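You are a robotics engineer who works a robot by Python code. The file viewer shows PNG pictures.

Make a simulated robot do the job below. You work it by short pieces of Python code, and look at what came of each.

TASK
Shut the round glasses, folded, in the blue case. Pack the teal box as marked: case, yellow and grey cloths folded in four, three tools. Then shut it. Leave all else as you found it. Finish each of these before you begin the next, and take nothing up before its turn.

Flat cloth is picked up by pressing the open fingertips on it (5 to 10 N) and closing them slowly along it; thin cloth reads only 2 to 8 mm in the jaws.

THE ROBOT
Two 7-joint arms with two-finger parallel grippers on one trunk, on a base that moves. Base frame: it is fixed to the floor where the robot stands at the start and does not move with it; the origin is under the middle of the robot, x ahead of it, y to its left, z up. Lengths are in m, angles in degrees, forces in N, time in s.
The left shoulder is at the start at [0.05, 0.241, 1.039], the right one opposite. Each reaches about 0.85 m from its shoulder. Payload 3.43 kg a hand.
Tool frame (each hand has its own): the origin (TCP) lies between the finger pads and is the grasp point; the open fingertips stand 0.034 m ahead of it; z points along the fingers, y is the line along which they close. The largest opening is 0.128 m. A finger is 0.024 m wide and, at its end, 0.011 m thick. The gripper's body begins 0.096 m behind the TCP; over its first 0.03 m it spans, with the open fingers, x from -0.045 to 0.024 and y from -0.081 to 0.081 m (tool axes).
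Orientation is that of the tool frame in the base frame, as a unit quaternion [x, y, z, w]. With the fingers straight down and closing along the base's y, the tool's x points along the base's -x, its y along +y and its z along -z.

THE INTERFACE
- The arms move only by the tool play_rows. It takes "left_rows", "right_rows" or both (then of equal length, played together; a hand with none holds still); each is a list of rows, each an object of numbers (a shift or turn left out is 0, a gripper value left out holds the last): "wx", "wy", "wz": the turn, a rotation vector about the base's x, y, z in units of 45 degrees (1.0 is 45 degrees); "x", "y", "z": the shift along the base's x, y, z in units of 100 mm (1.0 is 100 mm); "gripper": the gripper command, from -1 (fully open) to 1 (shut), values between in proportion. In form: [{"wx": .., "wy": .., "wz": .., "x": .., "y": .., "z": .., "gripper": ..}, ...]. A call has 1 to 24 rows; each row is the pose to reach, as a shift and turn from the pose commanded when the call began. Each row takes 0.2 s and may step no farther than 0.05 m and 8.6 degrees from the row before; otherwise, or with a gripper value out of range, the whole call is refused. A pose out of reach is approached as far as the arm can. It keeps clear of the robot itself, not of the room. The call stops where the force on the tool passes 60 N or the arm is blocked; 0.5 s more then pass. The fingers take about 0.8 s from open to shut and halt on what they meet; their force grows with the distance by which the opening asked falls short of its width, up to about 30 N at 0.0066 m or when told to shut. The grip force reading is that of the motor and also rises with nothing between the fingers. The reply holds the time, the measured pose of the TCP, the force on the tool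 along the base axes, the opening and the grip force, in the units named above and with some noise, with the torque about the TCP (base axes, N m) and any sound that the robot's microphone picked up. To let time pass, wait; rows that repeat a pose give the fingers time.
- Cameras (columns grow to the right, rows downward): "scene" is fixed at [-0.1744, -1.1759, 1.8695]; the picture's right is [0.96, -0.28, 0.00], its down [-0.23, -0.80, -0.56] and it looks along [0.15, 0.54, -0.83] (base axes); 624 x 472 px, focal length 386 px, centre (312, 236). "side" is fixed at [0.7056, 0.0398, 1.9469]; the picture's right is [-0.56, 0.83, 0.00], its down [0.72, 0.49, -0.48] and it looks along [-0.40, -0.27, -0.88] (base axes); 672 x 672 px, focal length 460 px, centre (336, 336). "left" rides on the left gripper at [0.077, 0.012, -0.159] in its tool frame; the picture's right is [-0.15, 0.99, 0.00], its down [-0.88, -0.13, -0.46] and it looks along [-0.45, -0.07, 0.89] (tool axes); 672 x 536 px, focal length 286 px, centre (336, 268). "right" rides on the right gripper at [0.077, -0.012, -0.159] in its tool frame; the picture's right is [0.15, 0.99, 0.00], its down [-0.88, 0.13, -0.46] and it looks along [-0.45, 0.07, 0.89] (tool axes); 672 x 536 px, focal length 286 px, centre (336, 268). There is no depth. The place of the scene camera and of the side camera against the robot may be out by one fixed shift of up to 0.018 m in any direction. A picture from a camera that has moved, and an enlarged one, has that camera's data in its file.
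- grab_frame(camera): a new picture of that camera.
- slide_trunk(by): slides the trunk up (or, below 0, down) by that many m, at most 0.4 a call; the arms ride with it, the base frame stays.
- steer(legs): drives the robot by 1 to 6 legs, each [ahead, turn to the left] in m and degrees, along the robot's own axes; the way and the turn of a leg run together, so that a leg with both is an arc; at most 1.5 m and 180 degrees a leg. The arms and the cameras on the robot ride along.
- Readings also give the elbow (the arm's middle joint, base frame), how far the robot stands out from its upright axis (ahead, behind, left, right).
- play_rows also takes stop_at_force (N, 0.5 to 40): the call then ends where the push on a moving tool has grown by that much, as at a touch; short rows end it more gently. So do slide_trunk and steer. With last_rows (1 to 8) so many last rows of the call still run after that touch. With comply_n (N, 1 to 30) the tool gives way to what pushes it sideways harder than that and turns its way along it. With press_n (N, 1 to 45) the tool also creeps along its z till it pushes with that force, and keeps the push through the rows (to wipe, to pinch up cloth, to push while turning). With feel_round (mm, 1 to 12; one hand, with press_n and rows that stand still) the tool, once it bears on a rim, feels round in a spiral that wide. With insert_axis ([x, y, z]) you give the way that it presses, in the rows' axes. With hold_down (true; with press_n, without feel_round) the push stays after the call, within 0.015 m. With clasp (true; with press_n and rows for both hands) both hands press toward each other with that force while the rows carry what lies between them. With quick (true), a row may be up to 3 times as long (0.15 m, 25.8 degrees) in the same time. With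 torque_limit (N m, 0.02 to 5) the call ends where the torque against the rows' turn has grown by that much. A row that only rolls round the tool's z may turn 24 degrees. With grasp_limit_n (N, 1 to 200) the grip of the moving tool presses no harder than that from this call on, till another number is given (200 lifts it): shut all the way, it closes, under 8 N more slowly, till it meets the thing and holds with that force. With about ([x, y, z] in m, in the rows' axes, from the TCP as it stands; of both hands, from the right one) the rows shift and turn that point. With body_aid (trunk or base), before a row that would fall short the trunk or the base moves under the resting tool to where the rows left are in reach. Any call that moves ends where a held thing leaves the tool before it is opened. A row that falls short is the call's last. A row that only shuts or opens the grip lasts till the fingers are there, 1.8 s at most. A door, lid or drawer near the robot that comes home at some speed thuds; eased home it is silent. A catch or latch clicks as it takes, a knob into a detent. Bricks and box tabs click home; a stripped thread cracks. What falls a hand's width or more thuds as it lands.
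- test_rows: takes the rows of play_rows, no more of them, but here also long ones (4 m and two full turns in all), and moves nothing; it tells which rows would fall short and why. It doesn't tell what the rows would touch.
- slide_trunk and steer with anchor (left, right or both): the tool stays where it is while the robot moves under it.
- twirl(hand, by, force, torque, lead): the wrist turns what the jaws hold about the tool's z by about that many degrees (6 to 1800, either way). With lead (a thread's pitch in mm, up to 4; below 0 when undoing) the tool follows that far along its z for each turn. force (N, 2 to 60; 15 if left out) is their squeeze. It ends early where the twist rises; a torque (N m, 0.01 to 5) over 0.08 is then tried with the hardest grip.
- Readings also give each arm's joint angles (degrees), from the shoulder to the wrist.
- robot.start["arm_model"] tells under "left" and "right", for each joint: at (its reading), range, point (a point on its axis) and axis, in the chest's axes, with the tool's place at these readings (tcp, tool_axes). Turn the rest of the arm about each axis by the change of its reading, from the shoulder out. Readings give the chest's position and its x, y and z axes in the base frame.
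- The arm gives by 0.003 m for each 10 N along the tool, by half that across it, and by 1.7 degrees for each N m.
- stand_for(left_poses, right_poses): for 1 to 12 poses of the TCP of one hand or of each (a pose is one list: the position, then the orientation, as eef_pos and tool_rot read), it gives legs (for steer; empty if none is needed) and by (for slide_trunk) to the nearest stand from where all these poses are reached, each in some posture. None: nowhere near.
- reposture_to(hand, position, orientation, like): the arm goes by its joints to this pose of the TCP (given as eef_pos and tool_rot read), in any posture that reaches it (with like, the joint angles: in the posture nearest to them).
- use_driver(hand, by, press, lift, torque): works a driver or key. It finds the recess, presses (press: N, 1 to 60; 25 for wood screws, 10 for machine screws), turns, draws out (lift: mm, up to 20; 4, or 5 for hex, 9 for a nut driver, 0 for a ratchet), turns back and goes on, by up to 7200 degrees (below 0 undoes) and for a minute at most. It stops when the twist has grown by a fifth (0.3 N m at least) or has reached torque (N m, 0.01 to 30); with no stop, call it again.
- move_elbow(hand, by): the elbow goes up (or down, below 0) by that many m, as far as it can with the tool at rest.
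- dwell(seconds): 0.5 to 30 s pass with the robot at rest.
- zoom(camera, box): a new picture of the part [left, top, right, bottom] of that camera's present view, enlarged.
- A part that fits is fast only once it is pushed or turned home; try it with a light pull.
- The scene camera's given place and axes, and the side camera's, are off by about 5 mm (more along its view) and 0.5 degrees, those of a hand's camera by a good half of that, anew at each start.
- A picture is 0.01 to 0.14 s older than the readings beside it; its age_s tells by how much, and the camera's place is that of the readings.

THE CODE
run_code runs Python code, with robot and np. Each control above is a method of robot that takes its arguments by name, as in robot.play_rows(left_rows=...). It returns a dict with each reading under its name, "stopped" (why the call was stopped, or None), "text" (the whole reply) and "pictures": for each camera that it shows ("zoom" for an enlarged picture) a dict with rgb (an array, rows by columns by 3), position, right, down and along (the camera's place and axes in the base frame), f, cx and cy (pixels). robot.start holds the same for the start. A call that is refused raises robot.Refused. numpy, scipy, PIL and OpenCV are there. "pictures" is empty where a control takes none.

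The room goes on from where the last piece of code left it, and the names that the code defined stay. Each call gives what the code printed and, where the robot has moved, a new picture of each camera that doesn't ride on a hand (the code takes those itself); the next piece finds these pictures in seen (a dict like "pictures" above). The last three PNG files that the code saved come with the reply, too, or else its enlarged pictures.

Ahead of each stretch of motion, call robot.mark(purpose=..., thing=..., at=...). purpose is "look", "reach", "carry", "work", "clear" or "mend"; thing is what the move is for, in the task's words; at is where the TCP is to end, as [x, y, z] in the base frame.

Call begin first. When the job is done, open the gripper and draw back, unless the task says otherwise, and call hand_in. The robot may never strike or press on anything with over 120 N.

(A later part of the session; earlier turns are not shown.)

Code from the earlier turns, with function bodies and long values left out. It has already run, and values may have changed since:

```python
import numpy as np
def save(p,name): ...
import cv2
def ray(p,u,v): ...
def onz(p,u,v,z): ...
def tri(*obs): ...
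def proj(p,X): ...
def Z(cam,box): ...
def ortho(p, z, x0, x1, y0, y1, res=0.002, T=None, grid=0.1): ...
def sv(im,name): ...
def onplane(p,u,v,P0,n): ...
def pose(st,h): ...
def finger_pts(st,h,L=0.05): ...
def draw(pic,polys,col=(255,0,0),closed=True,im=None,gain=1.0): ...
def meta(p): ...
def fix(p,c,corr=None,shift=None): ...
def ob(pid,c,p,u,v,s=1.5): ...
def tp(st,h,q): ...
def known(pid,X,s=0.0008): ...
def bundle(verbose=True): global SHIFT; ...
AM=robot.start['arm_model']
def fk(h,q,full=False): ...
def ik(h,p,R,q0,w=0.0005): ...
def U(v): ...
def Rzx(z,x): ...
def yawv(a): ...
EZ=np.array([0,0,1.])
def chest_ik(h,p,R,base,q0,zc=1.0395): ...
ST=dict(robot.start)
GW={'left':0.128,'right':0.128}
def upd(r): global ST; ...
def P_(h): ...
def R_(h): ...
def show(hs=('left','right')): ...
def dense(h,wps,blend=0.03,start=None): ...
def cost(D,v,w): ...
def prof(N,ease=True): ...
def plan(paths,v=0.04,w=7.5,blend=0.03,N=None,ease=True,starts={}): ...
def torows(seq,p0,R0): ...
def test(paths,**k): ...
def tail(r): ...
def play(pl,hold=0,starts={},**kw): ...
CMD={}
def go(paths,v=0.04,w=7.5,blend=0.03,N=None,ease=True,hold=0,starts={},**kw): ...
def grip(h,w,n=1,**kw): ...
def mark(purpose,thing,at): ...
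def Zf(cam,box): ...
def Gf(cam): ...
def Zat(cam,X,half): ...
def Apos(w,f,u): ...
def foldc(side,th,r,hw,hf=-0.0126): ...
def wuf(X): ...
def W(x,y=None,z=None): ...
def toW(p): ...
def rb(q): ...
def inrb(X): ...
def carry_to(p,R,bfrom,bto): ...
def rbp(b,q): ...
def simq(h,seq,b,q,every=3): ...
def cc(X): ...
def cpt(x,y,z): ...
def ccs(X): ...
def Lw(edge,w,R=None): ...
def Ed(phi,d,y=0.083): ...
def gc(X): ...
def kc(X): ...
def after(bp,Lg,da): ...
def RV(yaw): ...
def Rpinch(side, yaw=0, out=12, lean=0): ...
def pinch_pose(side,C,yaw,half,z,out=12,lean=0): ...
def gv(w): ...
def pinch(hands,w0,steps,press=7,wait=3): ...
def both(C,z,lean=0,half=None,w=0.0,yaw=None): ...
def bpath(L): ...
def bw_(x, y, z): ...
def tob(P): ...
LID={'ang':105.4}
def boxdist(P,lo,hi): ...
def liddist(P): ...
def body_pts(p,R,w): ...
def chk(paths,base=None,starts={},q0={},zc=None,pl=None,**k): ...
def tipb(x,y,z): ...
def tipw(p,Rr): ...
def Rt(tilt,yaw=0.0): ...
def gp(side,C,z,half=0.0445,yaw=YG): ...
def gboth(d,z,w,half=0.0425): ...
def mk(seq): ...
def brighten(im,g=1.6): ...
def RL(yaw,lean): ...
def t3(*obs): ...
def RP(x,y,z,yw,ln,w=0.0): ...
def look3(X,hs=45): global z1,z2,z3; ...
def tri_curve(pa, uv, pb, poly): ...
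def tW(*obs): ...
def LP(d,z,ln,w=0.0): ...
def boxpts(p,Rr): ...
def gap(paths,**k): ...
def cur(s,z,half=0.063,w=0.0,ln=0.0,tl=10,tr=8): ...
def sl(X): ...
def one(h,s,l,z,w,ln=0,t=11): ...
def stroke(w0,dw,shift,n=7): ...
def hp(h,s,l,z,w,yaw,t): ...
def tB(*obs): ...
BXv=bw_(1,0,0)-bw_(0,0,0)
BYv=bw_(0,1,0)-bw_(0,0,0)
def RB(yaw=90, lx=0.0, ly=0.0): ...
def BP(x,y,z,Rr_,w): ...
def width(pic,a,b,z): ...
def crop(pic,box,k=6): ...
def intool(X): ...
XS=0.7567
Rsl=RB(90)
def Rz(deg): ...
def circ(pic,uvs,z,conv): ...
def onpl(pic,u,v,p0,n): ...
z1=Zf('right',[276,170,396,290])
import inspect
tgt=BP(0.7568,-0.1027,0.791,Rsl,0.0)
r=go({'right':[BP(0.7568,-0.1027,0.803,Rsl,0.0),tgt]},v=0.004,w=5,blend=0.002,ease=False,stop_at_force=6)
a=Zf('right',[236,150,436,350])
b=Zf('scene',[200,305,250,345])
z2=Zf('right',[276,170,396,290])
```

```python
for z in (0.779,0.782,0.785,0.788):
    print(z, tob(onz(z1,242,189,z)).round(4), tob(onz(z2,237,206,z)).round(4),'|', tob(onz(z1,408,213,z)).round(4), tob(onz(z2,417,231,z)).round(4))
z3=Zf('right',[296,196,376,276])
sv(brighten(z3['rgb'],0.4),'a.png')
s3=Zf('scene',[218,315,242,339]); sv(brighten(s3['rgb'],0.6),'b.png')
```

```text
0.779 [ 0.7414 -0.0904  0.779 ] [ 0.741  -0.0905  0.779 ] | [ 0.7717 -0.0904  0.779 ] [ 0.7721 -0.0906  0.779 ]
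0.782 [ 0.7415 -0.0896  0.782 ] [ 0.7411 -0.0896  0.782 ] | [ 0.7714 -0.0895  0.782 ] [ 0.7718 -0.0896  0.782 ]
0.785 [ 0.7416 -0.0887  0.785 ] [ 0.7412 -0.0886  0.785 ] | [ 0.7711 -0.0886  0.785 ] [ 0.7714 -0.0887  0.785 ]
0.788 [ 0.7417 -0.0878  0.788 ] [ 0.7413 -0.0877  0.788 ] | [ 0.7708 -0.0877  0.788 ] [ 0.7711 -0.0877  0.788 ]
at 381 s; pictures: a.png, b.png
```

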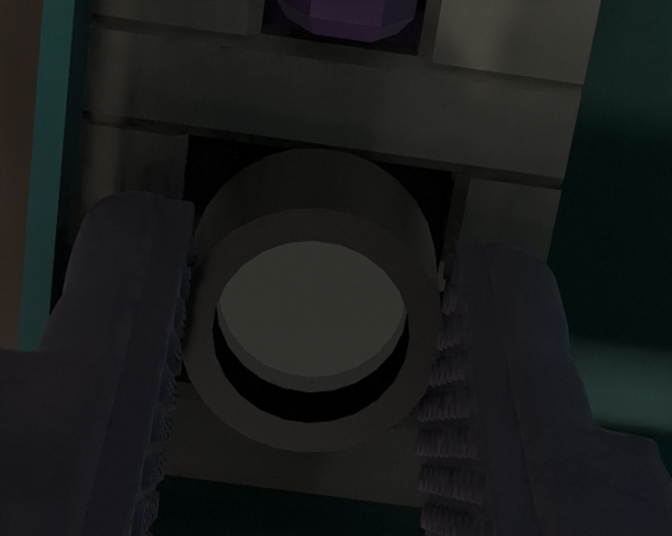

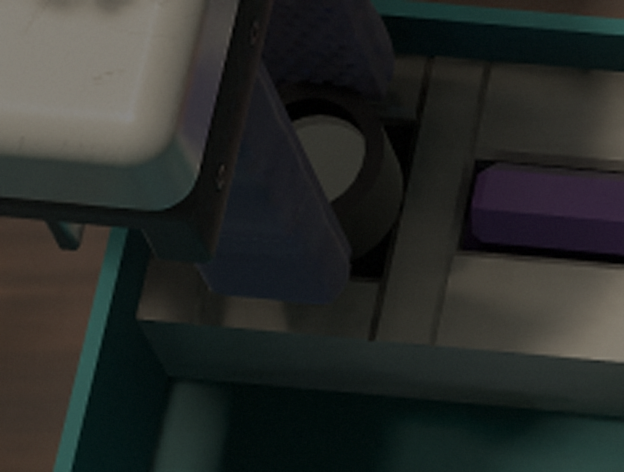

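```python
zt=0.7949+0.0073
print('top ring',circ(z3,[(313,209),(312,451),(186,325),(440,335),(225,415),(400,418),(230,238),(395,240)],zt,tob))
for zb in (0.780,0.7823,0.785):
    print(zb,'bottom',circ(z3,[(313,149),(250,165),(375,166),(210,205),(420,210),(197,245),(435,255)],zb,tob))
    print('   slot', [tob(onz(z3,u,v,zb)).round(4)[:2] for u,v in [(187,135),(453,172),(178,382),(420,408),(313,152),(313,143)]])
from PIL import Image
im=brighten(z3['rgb'],0.3)
im=np.clip((np.asarray(z3['rgb']).astype(float))*5,0,255).astype('uint8')
sv(cv2.resize(im,None,fx=1.6,fy=1.6,interpolation=cv2.INTER_CUBIC),'a.png')
```

```text
top ring (array([ 0.7573, -0.103 ]), np.float64(0.013648963244030914))
0.78 bottom (array([ 0.7574, -0.1037]), np.float64(0.013967768451694056))
   slot [array([ 0.741 , -0.0902]), array([ 0.7715, -0.0903]), array([ 0.7432, -0.1208]), array([ 0.7725, -0.1201]), array([ 0.7554, -0.0902]), array([ 0.7552, -0.0892])]
0.7823 bottom (array([ 0.7573, -0.1028]), np.float64(0.013814811433783809))
   slot [array([ 0.7411, -0.0895]), array([ 0.7712, -0.0896]), array([ 0.7432, -0.1197]), array([ 0.7723, -0.1191]), array([ 0.7553, -0.0895]), array([ 0.7551, -0.0884])]
0.785 bottom (array([ 0.7572, -0.1018]), np.float64(0.013635253195360443))
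   slot [array([ 0.7412, -0.0887]), array([ 0.7709, -0.0887]), array([ 0.7433, -0.1185]), array([ 0.7719, -0.1178]), array([ 0.7552, -0.0886]), array([ 0.755 , -0.0876])]
at 381 s; pictures: a.png
```

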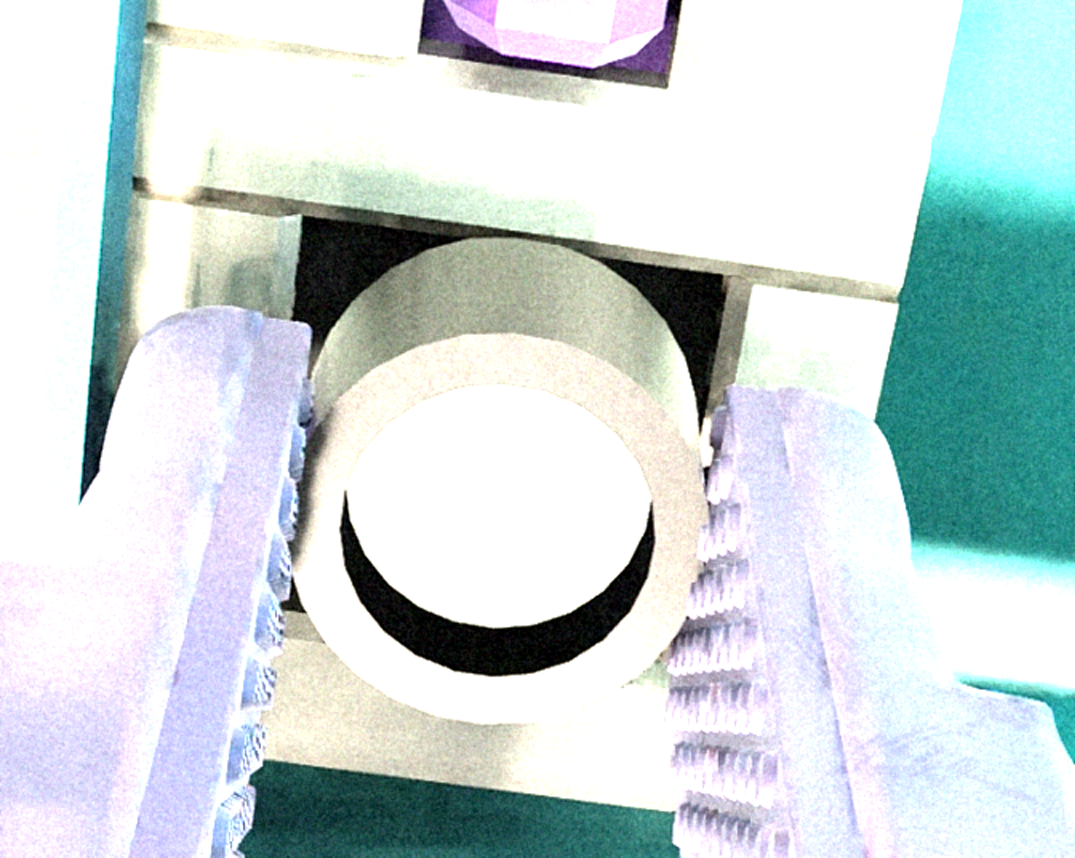

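```python
CMD['right']=(P_('right'),Rsl)
tgt=BP(0.7562,-0.1046,0.7895,Rsl,0.0)
mark('carry','black loupe',tgt[0])
r=go({'right':[BP(0.7562,-0.1046,0.795,Rsl,0.0),tgt]},v=0.002,w=5,blend=0.0005,ease=False,stop_at_force=7)
show(['right'])
print('tip', tob(tp(ST,'right',[0,0,0.034])))
z4=Zf('right',[296,196,376,276])
sv(np.clip((np.asarray(z4['rgb']).astype(float))*2.5,0,255).astype('uint8'),'a.png')
s3=Zf('scene',[218,315,242,339]); sv(brighten(s3['rgb'],0.6),'b.png')
```

```text
>> None ["right joints allow a turn about the tool's z of: [210.0, -120.0]", 'stops so far: 2']
t 382.4 stopped None base [0.1556, -0.4697, -94.8] chest z 1.0401
right [-0.2825, -0.7132, 0.8239] z [-0.002  0.    -1.   ] x [ 0.934 -0.356 -0.002] w 0.0266 gf 29.8 F [0.3, -1.0, -0.1] q [107.5, 102.0, -101.0, 131.2, -88.7, 97.0, -44.1]
tip [ 0.7563 -0.104   0.7899]
at 382 s; pictures: scene, side, a.png, b.png
```

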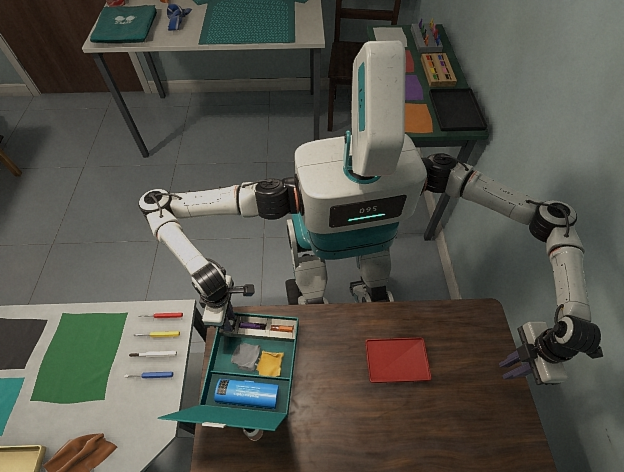

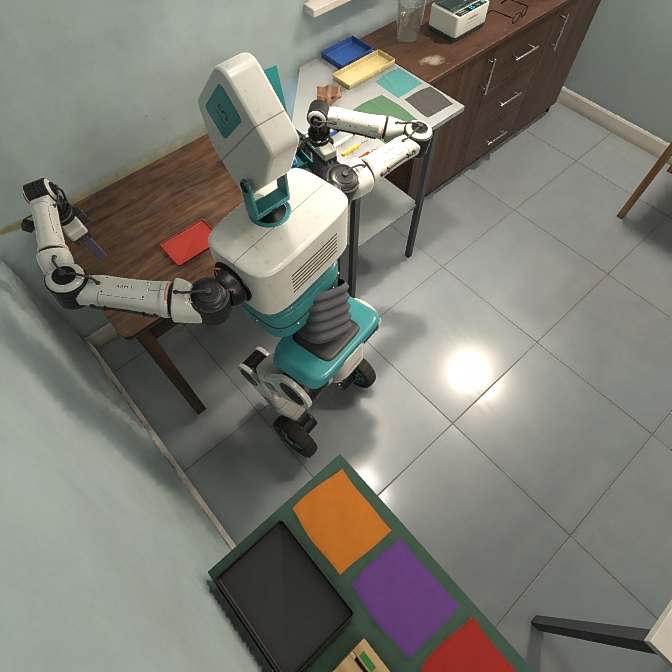

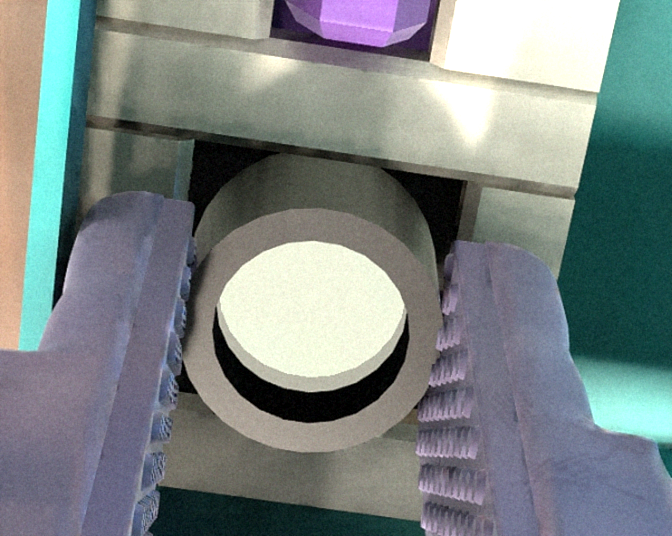

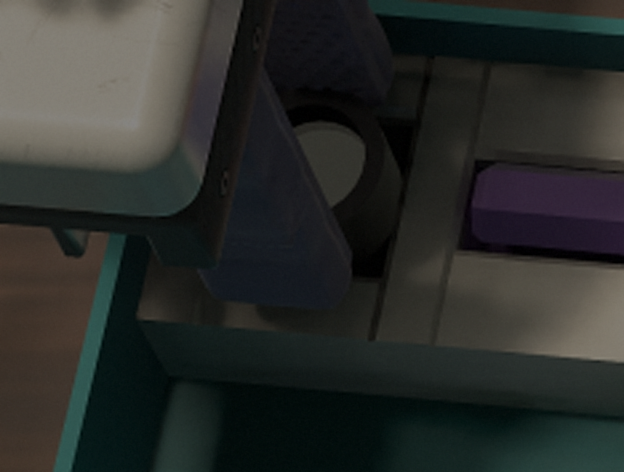

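```python
tgt=BP(0.7564,-0.1046,0.7855,Rsl,0.0)
mark('carry','black loupe',tgt[0])
r=go({'right':[tgt]},v=0.002,w=5,ease=False,stop_at_force=5)
show(['right'])
print('tip', tob(tp(ST,'right',[0,0,0.034])))
z4=Zf('right',[296,196,376,276])
sv(np.clip((np.asarray(z4['rgb']).astype(float))*2.5,0,255).astype('uint8'),'a.png')
```

```text
>> stopped in row 3 (right hand): the force on the tool changed by as much as was asked; the commanded pose now lies on the row's line, as far along as the tool got ["right joints allow a turn about the tool's z of: [210.0, -120.0]", 'stops so far: 2', "stopped in row 3 (right hand): the force on the tool changed by as much as was asked; the commanded pose now lies on the row's line, as far along as the tool got"]
t 383.5 stopped stopped in row 3 (right hand): the force on the tool changed by as much as was asked; the commanded pose now lies on the row's line, as far along as the tool got base [0.1556, -0.4697, -94.8] chest z 1.04
right [-0.2825, -0.7132, 0.8239] z [-0.002 -0.002 -1.   ] x [ 0.934 -0.358 -0.002] w 0.0266 gf 30.2 F [-0.3, -1.1, 0.6] q [107.3, 102.0, -100.8, 131.2, -88.7, 97.0, -44.1]
tip [ 0.7564 -0.104   0.7899]
at 384 s; pictures: scene, side, a.png
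```

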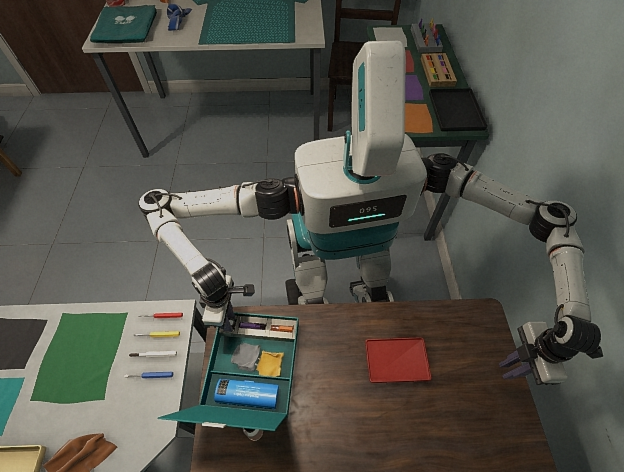

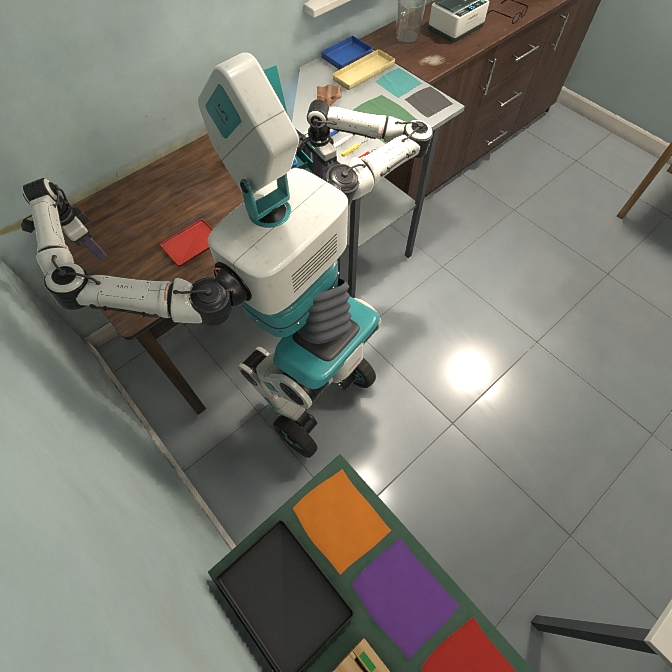

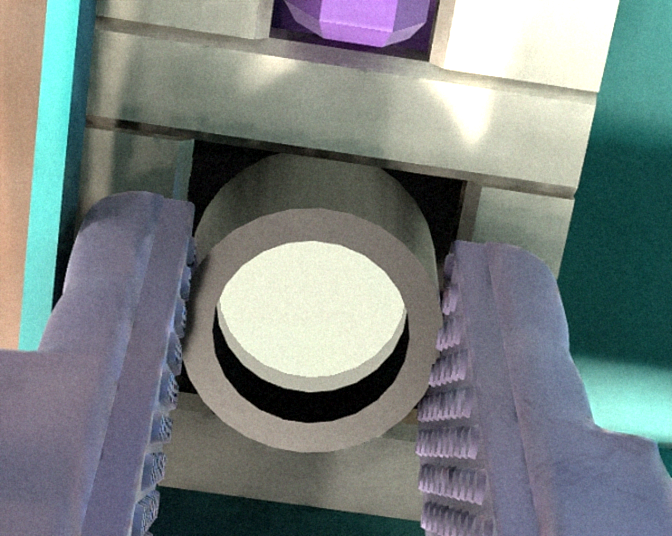

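```python
sT=Zf('scene',[195,412,235,440]); 
S0=Gf('side'); L0=Gf('left')
top=[bw_(1.0526,y,1.0526) for y in(-0.133,-0.02,0.092)]
print(proj(S0,np.array(top)),proj(L0,np.array(top)))
sS=Zf('side',[240,45,320,125])
sv(sT['rgb'],'a.png'); sv(sS['rgb'],'b.png'); sv(brighten(L0['rgb'],0.7),'c.png')
```

```text
[[276.0864  65.1626]
 [245.803   77.0291]
 [214.5129  89.29  ]] [[476.7784 715.6782]
 [497.1723 719.9388]
 [524.8794 725.7273]]
at 384 s; pictures: a.png, b.png, c.png
```

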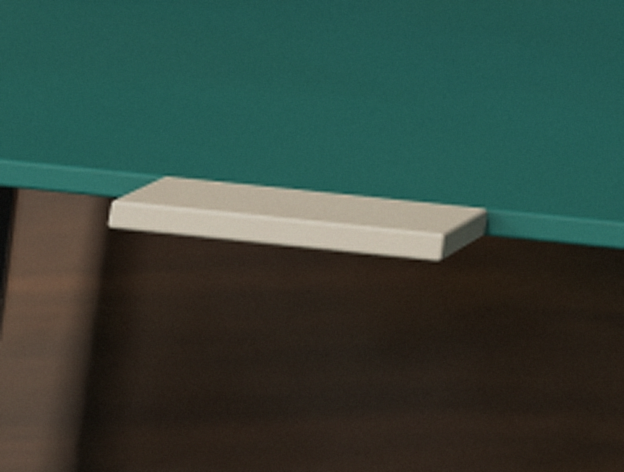

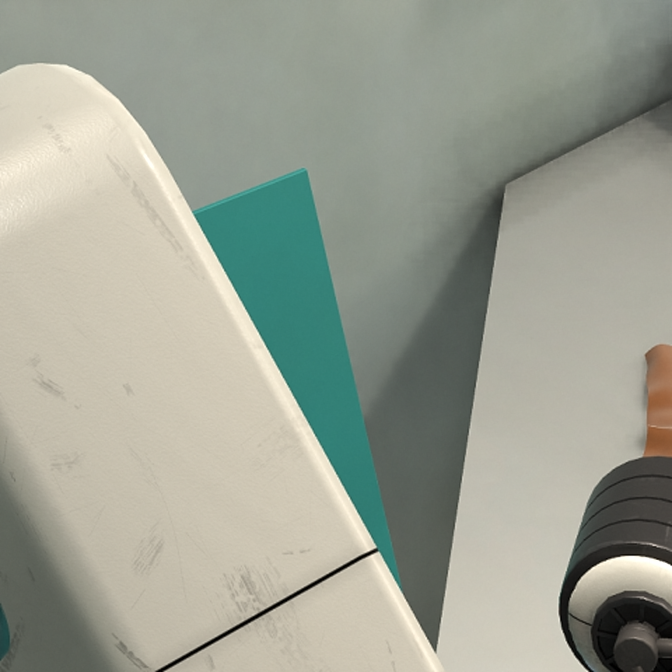

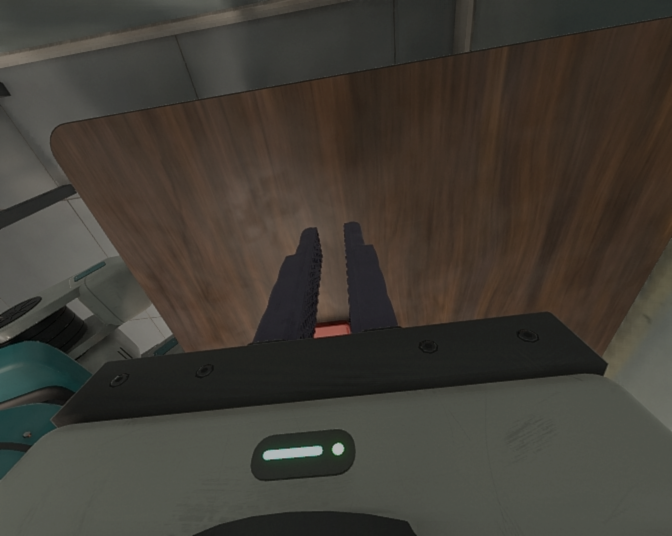

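```python
def ray(pic,u,v):
    o=np.array(pic['position']); d=np.array(pic['along'])+np.array(pic['right'])*(u-pic['cx'])/pic['f']+np.array(pic['down'])*(v-pic['cy'])/pic['f']
    return tob(o), tob(o+d)-tob(o)
def onlid(pic,u,v,off=0.0,ang=None):
    a=np.radians(ang or LID['ang']); e=np.array([-np.cos(a),0,np.sin(a)]); n=np.array([np.sin(a),0,np.cos(a)]); H=np.array([0.984,0,0.804])
    o,d=ray(pic,u,v); t=((H-o)@n+off)/(d@n); X=o+t*d
    return np.round([(X-H)@e,X[1]],4), X.round(4)
for uv in [(165,177),(487,209),(113,199),(444,233),(0,158),(623,219)]: print(uv,onlid(sT,*uv))
print('side corner',onlid(sS,307,170), onlid(sS,195,214))
sC=Zf('scene',[150,405,180,428]); sD=Zf('scene',[250,415,280,438]); sv(np.hstack([sC['rgb'],sD['rgb']]),'a.png')
```

```text
(165, 177) (array([ 0.2418, -0.0457]), array([ 1.0482, -0.0457,  1.0371]))
(487, 209) (array([ 0.2423, -0.005 ]), array([ 1.0484, -0.005 ,  1.0376]))
(113, 199) (array([ 0.2613, -0.0464]), array([ 1.0534, -0.0464,  1.0559]))
(444, 233) (array([ 0.2625, -0.0055]), array([ 1.0537, -0.0055,  1.0571]))
(0, 158) (array([ 0.2396, -0.0672]), array([ 1.0476, -0.0672,  1.035 ]))
(623, 219) (array([0.24  , 0.0115]), array([1.0477, 0.0115, 1.0353]))
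side corner (array([ 0.2574, -0.1345]), array([ 1.0523, -0.1345,  1.0521])) (array([ 0.2573, -0.0841]), array([ 1.0523, -0.0841,  1.0521]))
at 384 s; pictures: a.png
```

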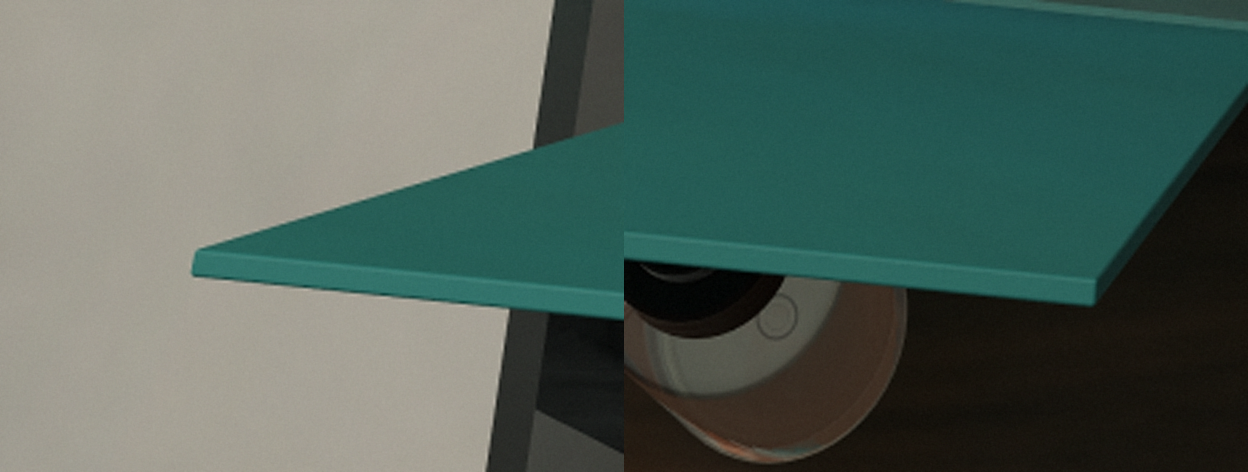

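```python
def ray(p,u,v):
    d=np.array(p['along'])+np.array(p['right'])*(u-p['cx'])/p['f']+np.array(p['down'])*(v-p['cy'])/p['f']
    return np.array(p['position'],float), d/np.linalg.norm(d)
print('check onz',tob(onz(z1,242,189,0.785)))
def rayB(pic,u,v):
    o,d=ray(pic,u,v); return tob(o), tob(o+d)-tob(o)
def onlid(pic,u,v,off=0.0,ang=None):
    a=np.radians(ang or LID['ang']); e=np.array([-np.cos(a),0,np.sin(a)]); n=np.array([np.sin(a),0,np.cos(a)]); H=np.array([0.984,0,0.804])
    o,d=rayB(pic,u,v); t=((H-o)@n+off)/(d@n); X=o+t*d
    return np.round([(X-H)@e,X[1]],4), X.round(4)
print(tB((sC,200,249),(sS,308,172)))
for off in (0.002,0.003,0.004):
    print(off,[onlid(sT,*uv,off)[0] for uv in [(165,177),(487,209),(113,199),(444,233),(0,158),(623,219)]],onlid(sC,200,249,off)[0],onlid(sD,1097-624,282,off)[0])
```

```text
check onz [ 0.7416 -0.0887  0.785 ]
(array([ 1.0497, -0.1338,  1.053 ]), array([0.0003, 0.0003]))
0.002 [array([ 0.2285, -0.0492]), array([ 0.2291, -0.0079]), array([ 0.2483, -0.0499]), array([ 0.2496, -0.0083]), array([ 0.2263, -0.0711]), array([0.2267, 0.0089])] [ 0.2252 -0.1463] [0.2332 0.0891]
0.003 [array([ 0.2219, -0.0509]), array([ 0.2224, -0.0093]), array([ 0.2419, -0.0517]), array([ 0.2431, -0.0098]), array([ 0.2197, -0.073 ]), array([0.22  , 0.0076])] [ 0.2186 -0.1488] [0.2266 0.0884]
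0.004 [array([ 0.2153, -0.0527]), array([ 0.2158, -0.0108]), array([ 0.2354, -0.0535]), array([ 0.2366, -0.0112]), array([ 0.213, -0.075]), array([0.2134, 0.0063])] [ 0.2119 -0.1514] [0.22   0.0878]
at 384 s; pictures: none, as the robot has not moved
```

```python
LID['ang']=104.8
HB=np.array([0.984,-0.0205,0.804]); RT=0.278
def vB(v): return v[0]*BXv+v[1]*BYv+v[2]*EZ
def RF(psi,phi):
    p,f=np.radians([psi,phi]); D=np.array([np.sin(p),0,-np.cos(p)]); Y=np.array([0,1.,0])
    z=np.cos(f)*D+np.sin(f)*Y; x=np.cos(f)*Y-np.sin(f)*D
    return Rzx(vB(z),vB(x)),D,z,x
def FK_(al,psi,phi,d,w,back=0.0,off=0.0):
    a=np.radians(al); e=np.array([-np.cos(a),0,np.sin(a)]); n=np.array([np.sin(a),0,np.cos(a)])
    R,D,z,x=RF(psi,phi); c=-(e@D)
    C=HB+RT*e+(0.002+off)*n-(d/2/c)*e
    corner=C+(d/2)*D; tip=corner-0.0095*np.sin(np.radians(phi))*D+np.array([0,0.008,0])-back*z
    return BP(*tip,R,w)
def arc(als,psi0=15,psi1=60,phi0=35,phi1=55):
    out=[]
    for al in als:
        t=1-al/104.8
        out.append(FK_(al,psi0+(psi1-psi0)*t,phi0+(phi1-phi0)*t,0.022+(0.014-0.022)*max(0,(t-0.6)/0.4),0.026+(0.022-0.026)*t))
    return out
CMD['right']=(P_('right'),Rsl)
for ps0,ps1,ph0,ph1 in [(15,60,35,55),(15,60,25,60),(15,55,45,60),(10,65,20,60)]:
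    print('---',ps0,ps1,ph0,ph1)
    pre=FK_(104.8,ps0,ph0,0.022,0.05,back=0.055); at=FK_(104.8,ps0,ph0,0.022,0.05)
    via=BP(0.90,-0.08,1.07,RF(ps0,ph0)[0],0.05)
    pa={'right':[BP(0.757,-0.104,0.84,Rsl,0.031),via,pre,at]}
    q=chk(pa)
    A=arc(np.linspace(104.8,0,15)[1:],ps0,ps1,ph0,ph1)
    chk({'right':A},starts={'right':at[:2]},q0=q,blend=0.01)
    print(test({'right':pa['right']+A})['text'][:900] if False else '')
print(tob(np.array(ST['chest position'])), AM['right']['range'])
```

```text
--- 15 60 35 55
right {'wall': 0.861, 'back': 0.182, 'lid': 0.015, 'box': 0.135, 'lim': 8.377, 'err': 0.0} joint 6 end q [115.  52. -85.  42. -65.  98. -79.] elbow [ 0.73 -0.16  1.13]
right {'wall': 0.87, 'back': 0.206, 'lid': 0.016, 'box': 0.051, 'lim': 1.0, 'err': 0.0} joint 2 end q [  96.  146. -127.  130.  -30.   49. -169.] elbow [ 0.29 -0.19  1.  ]

--- 15 60 25 60
right {'wall': 0.859, 'back': 0.183, 'lid': 0.017, 'box': 0.135, 'lim': 5.421, 'err': 0.0} joint 6 end q [117.  50. -85.  46. -74. 100. -74.] elbow [ 0.73 -0.15  1.14]
right {'wall': 0.868, 'back': 0.207, 'lid': 0.019, 'box': 0.042, 'lim': 1.0, 'err': 0.0} joint 2 end q [ 104.  146. -128.  125.  -34.   58. -164.] elbow [ 0.3  -0.19  0.97]

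--- 15 55 45 60
right {'wall': 0.862, 'back': 0.179, 'lid': 0.014, 'box': 0.134, 'lim': 9.614, 'err': 0.0} joint 6 end q [113.  53. -86.  37. -54.  98. -85.] elbow [ 0.73 -0.17  1.12]
right {'wall': 0.87, 'back': 0.202, 'lid': 0.014, 'box': 0.041, 'lim': 1.0, 'err': 0.0} joint 2 end q [ 105.  146. -126.  126.  -38.   59. -155.] elbow [ 0.3  -0.19  0.96]

--- 10 65 20 60
right {'wall': 0.843, 'back': 0.17, 'lid': 0.019, 'box': 0.135, 'lim': 1.0, 'err': 0.0} joint 6 end q [119.  41. -89.  34. -76. 105. -77.] elbow [ 0.75 -0.12  1.16]
right {'wall': 0.861, 'back': 0.196, 'lid': 0.018, 'box': 0.043, 'lim': 1.0, 'err': 0.001} joint 2 end q [ 104.  146. -129.  124.  -32.   58. -171.] elbow [ 0.3  -0.19  0.97]

[0.373  0.2204 1.04  ] [[-66.0, 170.0], [-23.0, 147.0], [-147.0, 147.0], [2.0, 144.0], [-164.0, 164.0], [-115.0, 115.0], [-172.0, 172.0]]
at 384 s; pictures: none, as the robot has not moved
```

```python
for zc in (1.04,1.14,1.20):
  for ps0,ps1,ph0,ph1 in [(15,45,35,55),(15,55,35,55),(15,50,35,70),(15,55,45,75),(15,45,25,35)]:
    print('---',zc,ps0,ps1,ph0,ph1)
    pre=FK_(104.8,ps0,ph0,0.022,0.05,back=0.055); at=FK_(104.8,ps0,ph0,0.022,0.05)
    via=BP(0.90,-0.08,1.07,RF(ps0,ph0)[0],0.05)
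    s0=BP(0.757,-0.104,0.79+zc-1.04,Rsl,0.031)
    pa={'right':[via,pre,at]}
    q=chk(pa,zc=zc,starts={'right':s0[:2]})
    A=arc(np.linspace(104.8,0,15)[1:],ps0,ps1,ph0,ph1)
    chk({'right':A},starts={'right':at[:2]},q0=q,blend=0.01,zc=zc)
```

```text
--- 1.04 15 45 35 55
right {'wall': 0.862, 'back': 0.182, 'lid': 0.015, 'box': 0.132, 'lim': 9.789, 'err': 0.0} joint 6 end q [115.  52. -86.  42. -64.  98. -79.] elbow [ 0.73 -0.16  1.13]
right {'wall': 0.87, 'back': 0.206, 'lid': 0.017, 'box': 0.049, 'lim': 1.0, 'err': 0.0} joint 2 end q [ 103.  146. -120.  131.  -46.   57. -136.] elbow [ 0.3  -0.19  0.97]
--- 1.04 15 55 35 55
right {'wall': 0.862, 'back': 0.182, 'lid': 0.015, 'box': 0.132, 'lim': 9.789, 'err': 0.0} joint 6 end q [115.  52. -86.  42. -64.  98. -79.] elbow [ 0.73 -0.16  1.13]
right {'wall': 0.871, 'back': 0.205, 'lid': 0.016, 'box': 0.051, 'lim': 1.0, 'err': 0.0} joint 2 end q [  97.  146. -124.  130.  -35.   51. -158.] elbow [ 0.29 -0.19  1.  ]
--- 1.04 15 50 35 70
right {'wall': 0.862, 'back': 0.182, 'lid': 0.015, 'box': 0.132, 'lim': 9.789, 'err': 0.0} joint 6 end q [115.  52. -86.  42. -64.  98. -79.] elbow [ 0.73 -0.16  1.13]
right {'wall': 0.868, 'back': 0.205, 'lid': 0.016, 'box': 0.024, 'lim': 1.0, 'err': 0.0} joint 2 end q [ 123.  146. -129.  117.  -45.   77. -142.] elbow [ 0.34 -0.18  0.89]
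--- 1.04 15 55 45 75
right {'wall': 0.862, 'back': 0.179, 'lid': 0.014, 'box': 0.132, 'lim': 9.638, 'err': 0.0} joint 6 end q [113.  53. -87.  37. -53.  98. -85.] elbow [ 0.73 -0.17  1.12]
right {'wall': 0.867, 'back': 0.204, 'lid': 0.015, 'box': 0.019, 'lim': 1.0, 'err': 0.0} joint 2 end q [ 128.  146. -132.  112.  -43.   82. -148.] elbow [ 0.35 -0.18  0.88]
--- 1.04 15 45 25 35
right {'wall': 0.859, 'back': 0.183, 'lid': 0.017, 'box': 0.131, 'lim': 5.83, 'err': 0.0} joint 6 end q [117.  50. -85.  46. -74. 100. -74.] elbow [ 0.73 -0.15  1.14]
right {'wall': 0.868, 'back': 0.208, 'lid': 0.02, 'box': 0.088, 'lim': 1.0, 'err': 0.007} joint 4 end q [  82.  146. -114.  143.  -44.   33. -138.] elbow [ 0.29 -0.19  1.07]
--- 1.14 15 45 35 55
right {'wall': 0.874, 'back': 0.182, 'lid': 0.015, 'box': 0.227, 'lim': 15.939, 'err': 0.0} joint 4 end q [108.  62. -94.  58. -58.  83. -80.] elbow [ 0.7  -0.2   1.19]
right {'wall': 0.869, 'back': 0.206, 'lid': 0.017, 'box': 0.049, 'lim': 1.0, 'err': 0.0} joint 2 end q [ 114.  146. -140.  119.  -53.   55. -148.] elbow [ 0.32 -0.18  1.02]
--- 1.14 15 55 35 55
right {'wall': 0.874, 'back': 0.182, 'lid': 0.015, 'box': 0.227, 'lim': 15.939, 'err': 0.0} joint 4 end q [108.  62. -94.  58. -58.  83. -80.] elbow [ 0.7  -0.2   1.19]
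right {'wall': 0.869, 'back': 0.205, 'lid': 0.016, 'box': 0.051, 'lim': 1.0, 'err': 0.0} joint 2 end q [ 111.  146. -144.  117.  -43.   52. -167.] elbow [ 0.31 -0.18  1.03]
--- 1.14 15 50 35 70
right {'wall': 0.874, 'back': 0.182, 'lid': 0.015, 'box': 0.227, 'lim': 15.939, 'err': 0.0} joint 4 end q [108.  62. -94.  58. -58.  83. -80.] elbow [ 0.7  -0.2   1.19]
right {'wall': 0.866, 'back': 0.205, 'lid': 0.016, 'box': 0.024, 'lim': 1.0, 'err': 0.0} joint 2 end q [ 130.  146. -145.  103.  -49.   76. -157.] elbow [ 0.35 -0.18  0.97]
--- 1.14 15 55 45 75
right {'wall': 0.875, 'back': 0.179, 'lid': 0.014, 'box': 0.226, 'lim': 16.104, 'err': 0.0} joint 4 end q [107.  62. -97.  52. -45.  83. -89.] elbow [ 0.7  -0.2   1.18]
right {'wall': 0.866, 'back': 0.204, 'lid': 0.015, 'box': 0.019, 'lim': 1.0, 'err': 0.001} joint 3 end q [ 134.  146. -146.   98.  -49.   83. -162.] elbow [ 0.37 -0.17  0.95]
--- 1.14 15 45 25 35
right {'wall': 0.872, 'back': 0.183, 'lid': 0.017, 'box': 0.228, 'lim': 15.547, 'err': 0.0} joint 4 end q [110.  60. -92.  63. -69.  86. -72.] elbow [ 0.71 -0.19  1.2 ]
right {'wall': 0.87, 'back': 0.208, 'lid': 0.02, 'box': 0.088, 'lim': 1.0, 'err': 0.004} joint 4 end q [  97.  146. -140.  138.  -75.   24. -128.] elbow [ 0.29 -0.19  1.09]
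--- 1.2 15 45 35 55
right {'wall': 0.877, 'back': 0.182, 'lid': 0.015, 'box': 0.282, 'lim': 16.195, 'err': 0.0} joint 4 end q [ 105.   65. -100.   63.  -54.   75.  -83.] elbow [ 0.69 -0.21  1.24]
right {'wall': 0.867, 'back': 0.206, 'lid': 0.017, 'box': 0.049, 'lim': 1.0, 'err': 0.008} joint 2 end q [ 121.  146. -146.  112.  -62.   58. -146.] elbow [ 0.33 -0.18  1.06]
--- 1.2 15 55 35 55
right {'wall': 0.877, 'back': 0.182, 'lid': 0.015, 'box': 0.282, 'lim': 16.195, 'err': 0.0} joint 4 end q [ 105.   65. -100.   63.  -54.   75.  -83.] elbow [ 0.69 -0.21  1.24]
right {'wall': 0.868, 'back': 0.205, 'lid': 0.016, 'box': 0.051, 'lim': 1.0, 'err': 0.013} joint 2 end q [ 119.  146. -146.  112.  -59.   56. -157.] elbow [ 0.33 -0.18  1.06]
--- 1.2 15 50 35 70
right {'wall': 0.877, 'back': 0.182, 'lid': 0.015, 'box': 0.282, 'lim': 16.195, 'err': 0.0} joint 4 end q [ 105.   65. -100.   63.  -54.   75.  -83.] elbow [ 0.69 -0.21  1.24]
right {'wall': 0.866, 'back': 0.205, 'lid': 0.016, 'box': 0.024, 'lim': 1.0, 'err': 0.016} joint 2 end q [ 133.  146. -146.  101.  -61.   76. -154.] elbow [ 0.36 -0.17  1.02]
--- 1.2 15 55 45 75
right {'wall': 0.877, 'back': 0.179, 'lid': 0.014, 'box': 0.28, 'lim': 15.958, 'err': 0.0} joint 4 end q [ 103.   64. -104.   56.  -39.   76.  -95.] elbow [ 0.7  -0.21  1.23]
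right {'wall': 0.865, 'back': 0.204, 'lid': 0.015, 'box': 0.019, 'lim': 1.0, 'err': 0.02} joint 2 end q [ 136.  146. -146.   97.  -61.   81. -159.] elbow [ 0.37 -0.17  1.01]
--- 1.2 15 45 25 35
right {'wall': 0.875, 'back': 0.183, 'lid': 0.017, 'box': 0.284, 'lim': 15.969, 'err': 0.0} joint 4 end q [106.  63. -97.  68. -67.  77. -73.] elbow [ 0.7  -0.2   1.24]
right {'wall': 0.869, 'back': 0.208, 'lid': 0.02, 'box': 0.088, 'lim': 1.0, 'err': 0.009} joint 4 end q [ 109.  146. -146.  129.  -82.   35. -126.] elbow [ 0.31 -0.18  1.1 ]
at 384 s; pictures: none, as the robot has not moved
```

```python
def arc(als,psi0=15,psi1=48,phi0=35,phi1=55):
    out=[]
    for al in als:
        t=1-al/104.8
        out.append(FK_(al,psi0+(psi1-psi0)*t,phi0+(phi1-phi0)*t,0.022+(0.014-0.022)*max(0,(t-0.6)/0.4),0.027))
    return out
ps0,ph0=15,35
pre=FK_(104.8,ps0,ph0,0.022,0.05,back=0.055); at=FK_(104.8,ps0,ph0,0.022,0.05)
via=BP(0.90,-0.08,1.07,RF(ps0,ph0)[0],0.05)
A=arc(np.linspace(104.8,0,15)[1:])
seq=[BP(0.757,-0.104,0.84,Rsl,0.031)]+plan({'right':[via,pre]},starts={'right':BP(0.757,-0.104,0.84,Rsl,0.031)[:2]},N=7)['right']+[at]+A
print(robot.test_rows(right_rows=torows(seq,*pose(ST,'right')))['text'])
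for p,R,w in [pre,at]+A: 
    tip=tob(p+R.apply([0,0,0.034])); print(tip.round(3), 'wrist',tob(p-R.apply([0,0,0.236])).round(3))
# finger clearance to the lid on the way in
pl=plan({'right':[BP(0.757,-0.104,0.84,Rsl,0.031),via,pre]})['right']
for p,R,w in pl:
    F=np.array([p+R.apply([x,s*(w/2+t),0.034]) for x in(-0.012,0.012) for s in(-1,1) for t in(0,0.011)])
    print(tob(p+R.apply([0,0,0.034])).round(3), round(float(liddist(F).min()),3), round(w,3))
```

```text
every row is in reach
[ 1.043 -0.044  1.098] wrist [ 0.986 -0.199  1.312]
[ 1.055 -0.012  1.055] wrist [ 0.998 -0.167  1.268]
[ 1.021 -0.012  1.062] wrist [ 0.957 -0.173  1.27 ]
[ 0.987 -0.012  1.065] wrist [ 0.915 -0.178  1.266]
[ 0.952 -0.012  1.064] wrist [ 0.874 -0.183  1.258]
[ 0.918 -0.012  1.058] wrist [ 0.834 -0.189  1.244]
[ 0.885 -0.012  1.047] wrist [ 0.795 -0.194  1.226]
[ 0.854 -0.012  1.032] wrist [ 0.759 -0.199  1.203]
[ 0.825 -0.012  1.013] wrist [ 0.725 -0.203  1.176]
[ 0.799 -0.012  0.99 ] wrist [ 0.695 -0.208  1.145]
[ 0.775 -0.012  0.965] wrist [ 0.668 -0.213  1.111]
[ 0.755 -0.013  0.937] wrist [ 0.645 -0.217  1.075]
[ 0.738 -0.012  0.907] wrist [ 0.626 -0.221  1.036]
[ 0.726 -0.012  0.875] wrist [ 0.613 -0.226  0.995]
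[ 0.718 -0.012  0.841] wrist [ 0.604 -0.23   0.953]
[ 0.715 -0.012  0.807] wrist [ 0.6   -0.234  0.91 ]
[ 0.757 -0.104  0.811] 0.208 0.013
[ 0.765 -0.103  0.849] 0.196 0.03
[ 0.785 -0.099  0.883] 0.183 0.035
[ 0.806 -0.095  0.917] 0.17 0.037
[ 0.828 -0.092  0.951] 0.156 0.04
[ 0.849 -0.088  0.986] 0.143 0.043
[ 0.87  -0.085  1.02 ] 0.13 0.046
[ 0.892 -0.081  1.054] 0.117 0.049
[ 0.925 -0.074  1.075] 0.09 0.05
[ 0.962 -0.064  1.082] 0.058 0.05
[ 0.999 -0.055  1.089] 0.032 0.05
[ 1.029 -0.048  1.095] 0.02 0.05
[ 1.043 -0.044  1.098] 0.021 0.05
at 384 s; pictures: scene, side
```

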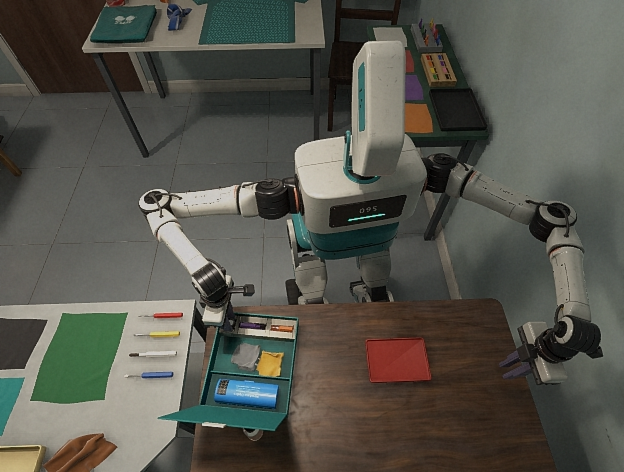

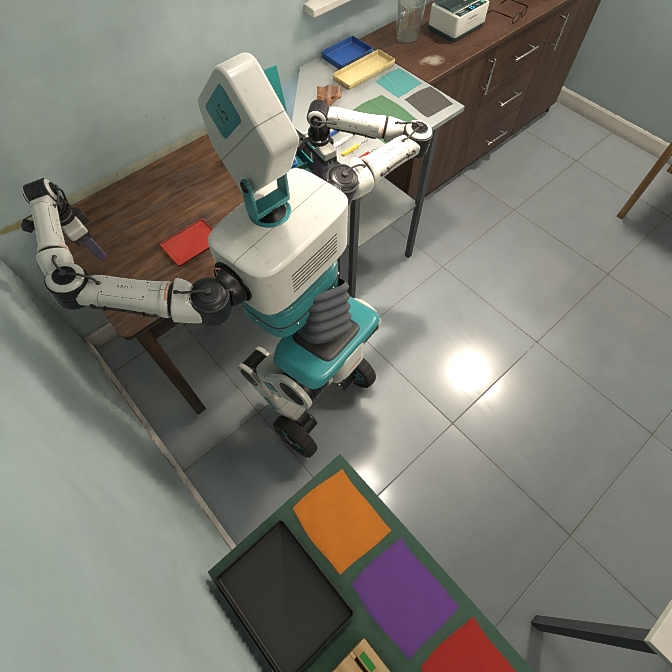

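```python
CMD['right']=(P_('right'),Rsl)
up=BP(0.758,-0.104,0.855,Rsl,0.031)
mark('clear','black loupe',up[0])
r=grip('right',0.031,1)
show(['right'])
z5=Zf('right',[296,196,376,276])
if ST['right_width']>0.0295:
    r=go({'right':[BP(0.7572,-0.104,0.803,Rsl,0.031),up]},v=0.02,blend=0.004)
show(['right'])
z6=Zf('right',[236,130,436,330]); sB=Zf('scene',[190,305,310,415])
sv(np.clip((np.asarray(z5['rgb']).astype(float))*2.5,0,255).astype('uint8'),'a.png'); sv(brighten(z6['rgb'],0.7),'b.png'); sv(sB['rgb'],'c.png')
```

```text
>> None ["right joints allow a turn about the tool's z of: [210.0, -120.0]", 'stops so far: 2']
t 384.5 stopped None base [0.1556, -0.4696, -94.8] chest z 1.0401
right [-0.2824, -0.7132, 0.8239] z [-0.002  0.    -1.   ] x [ 0.934 -0.356 -0.002] w 0.0304 gf 0.0 F [0.0, -0.9, -0.7] q [107.3, 102.0, -100.8, 131.2, -88.7, 97.0, -44.1]
>> None ["right joints allow a turn about the tool's z of: [210.0, -130.0]", 'stops so far: 2']
t 385.9 stopped None base [0.1556, -0.4697, -94.8] chest z 1.0401
right [-0.2832, -0.7153, 0.8886] z [-0.    -0.002 -1.   ] x [ 0.934 -0.358  0.   ] w 0.0304 gf 0.0 F [0.5, -0.2, -1.2] q [111.3, 98.7, -90.9, 128.4, -79.7, 107.7, -42.4]
at 386 s; pictures: scene, side, a.png, b.png, c.png
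```

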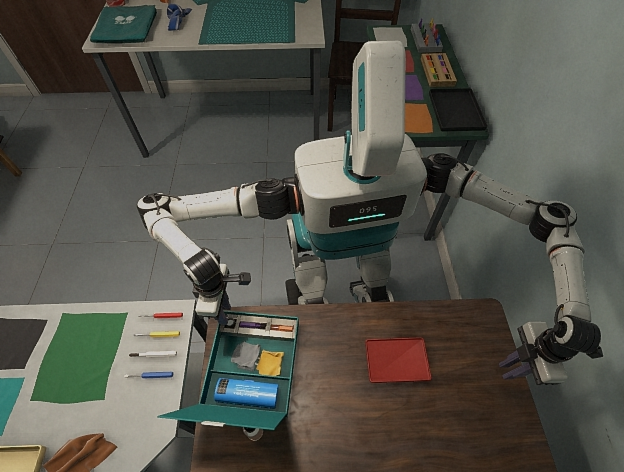

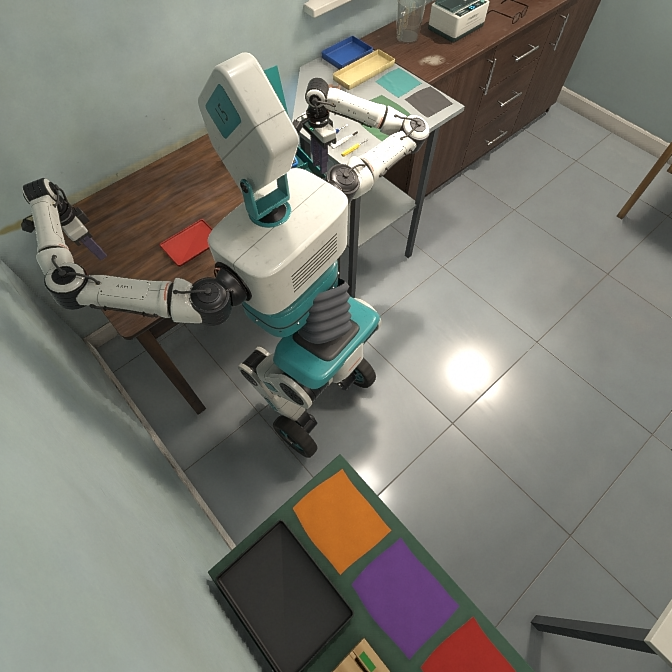

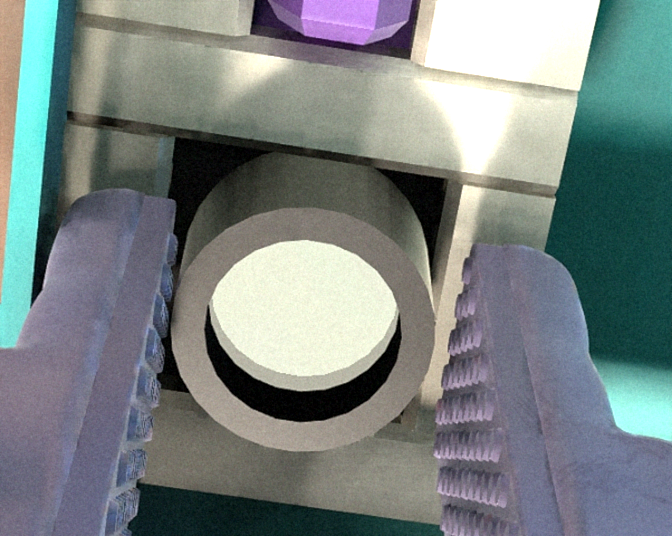

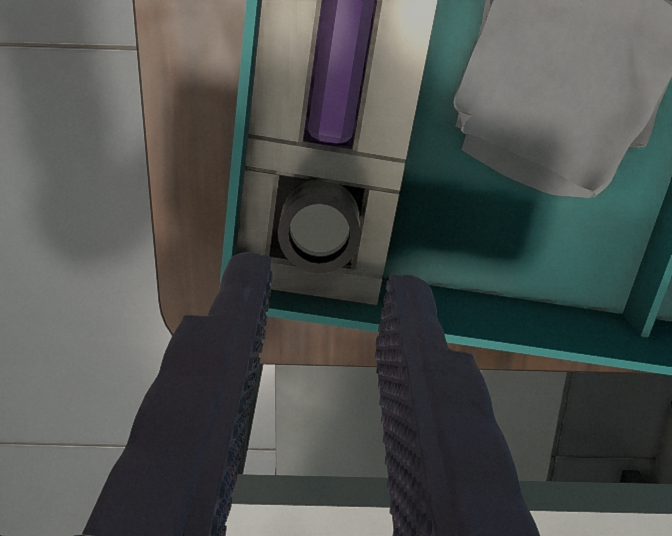

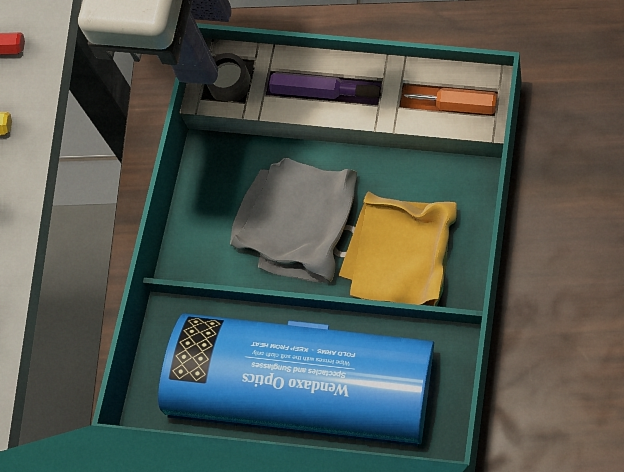

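```python
print('slot corner now',tob(onz(z5,174,137,0.785)),tob(onz(z5,447,178,0.785)),' before',tob(onz(z4,194,140,0.785)),tob(onz(z4,466,181,0.785)))
via=BP(0.90,-0.08,1.075,RF(ps0,ph0)[0],0.05)
pre=FK_(104.8,ps0,ph0,0.022,0.05,back=0.06)
pa={'right':[via,pre]}
chk(pa)
mark('reach','teal box lid',at[0])
r=go(pa,v=0.04,blend=0.06)
show(['right'])
h1=Zf('right',[236,130,436,330]); H1=Gf('right'); sT2=Zf('scene',[195,412,235,440])
def tabpoly(al):
    a=np.radians(al); e=np.array([-np.cos(a),0,np.sin(a)])
    return np.array([bw_(*(HB+rr*e+np.array([0,y,0]))) for rr,y in [(0.2575,-0.113),(0.2575,-0.02),(RT,-0.02),(RT,0.02),(0.2575,0.02),(0.2575,0.113)]])
sv(draw(h1,[tabpoly(104.8)],closed=False),'a.png'); sv(H1['rgb'],'b.png')
```

```text
slot corner now [ 0.7391 -0.0885  0.785 ] [ 0.7689 -0.0886  0.785 ]  before [ 0.7414 -0.0886  0.785 ] [ 0.7711 -0.0888  0.785 ]
right {'wall': 0.856, 'back': 0.198, 'lid': 0.066, 'box': 0.194, 'lim': 6.98, 'err': 0.0} joint 6 end q [121.  46. -83.  26. -69. 108. -86.] elbow [ 0.73 -0.14  1.16]
>> None ["right joints allow a turn about the tool's z of: [260.0, -80.0]", 'stops so far: 2']
t 388.7 stopped None base [0.1556, -0.4696, -94.8] chest z 1.0411
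right [-0.348, -0.9859, 1.1291] z [ 0.466 -0.401 -0.789] x [ 0.814 -0.155  0.56 ] w 0.0509 gf 0.0 F [1.7, -0.1, 0.9] q [121.5, 46.7, -83.3, 25.8, -69.3, 108.5, -85.8]
at 389 s; pictures: scene, side, a.png, b.png
```

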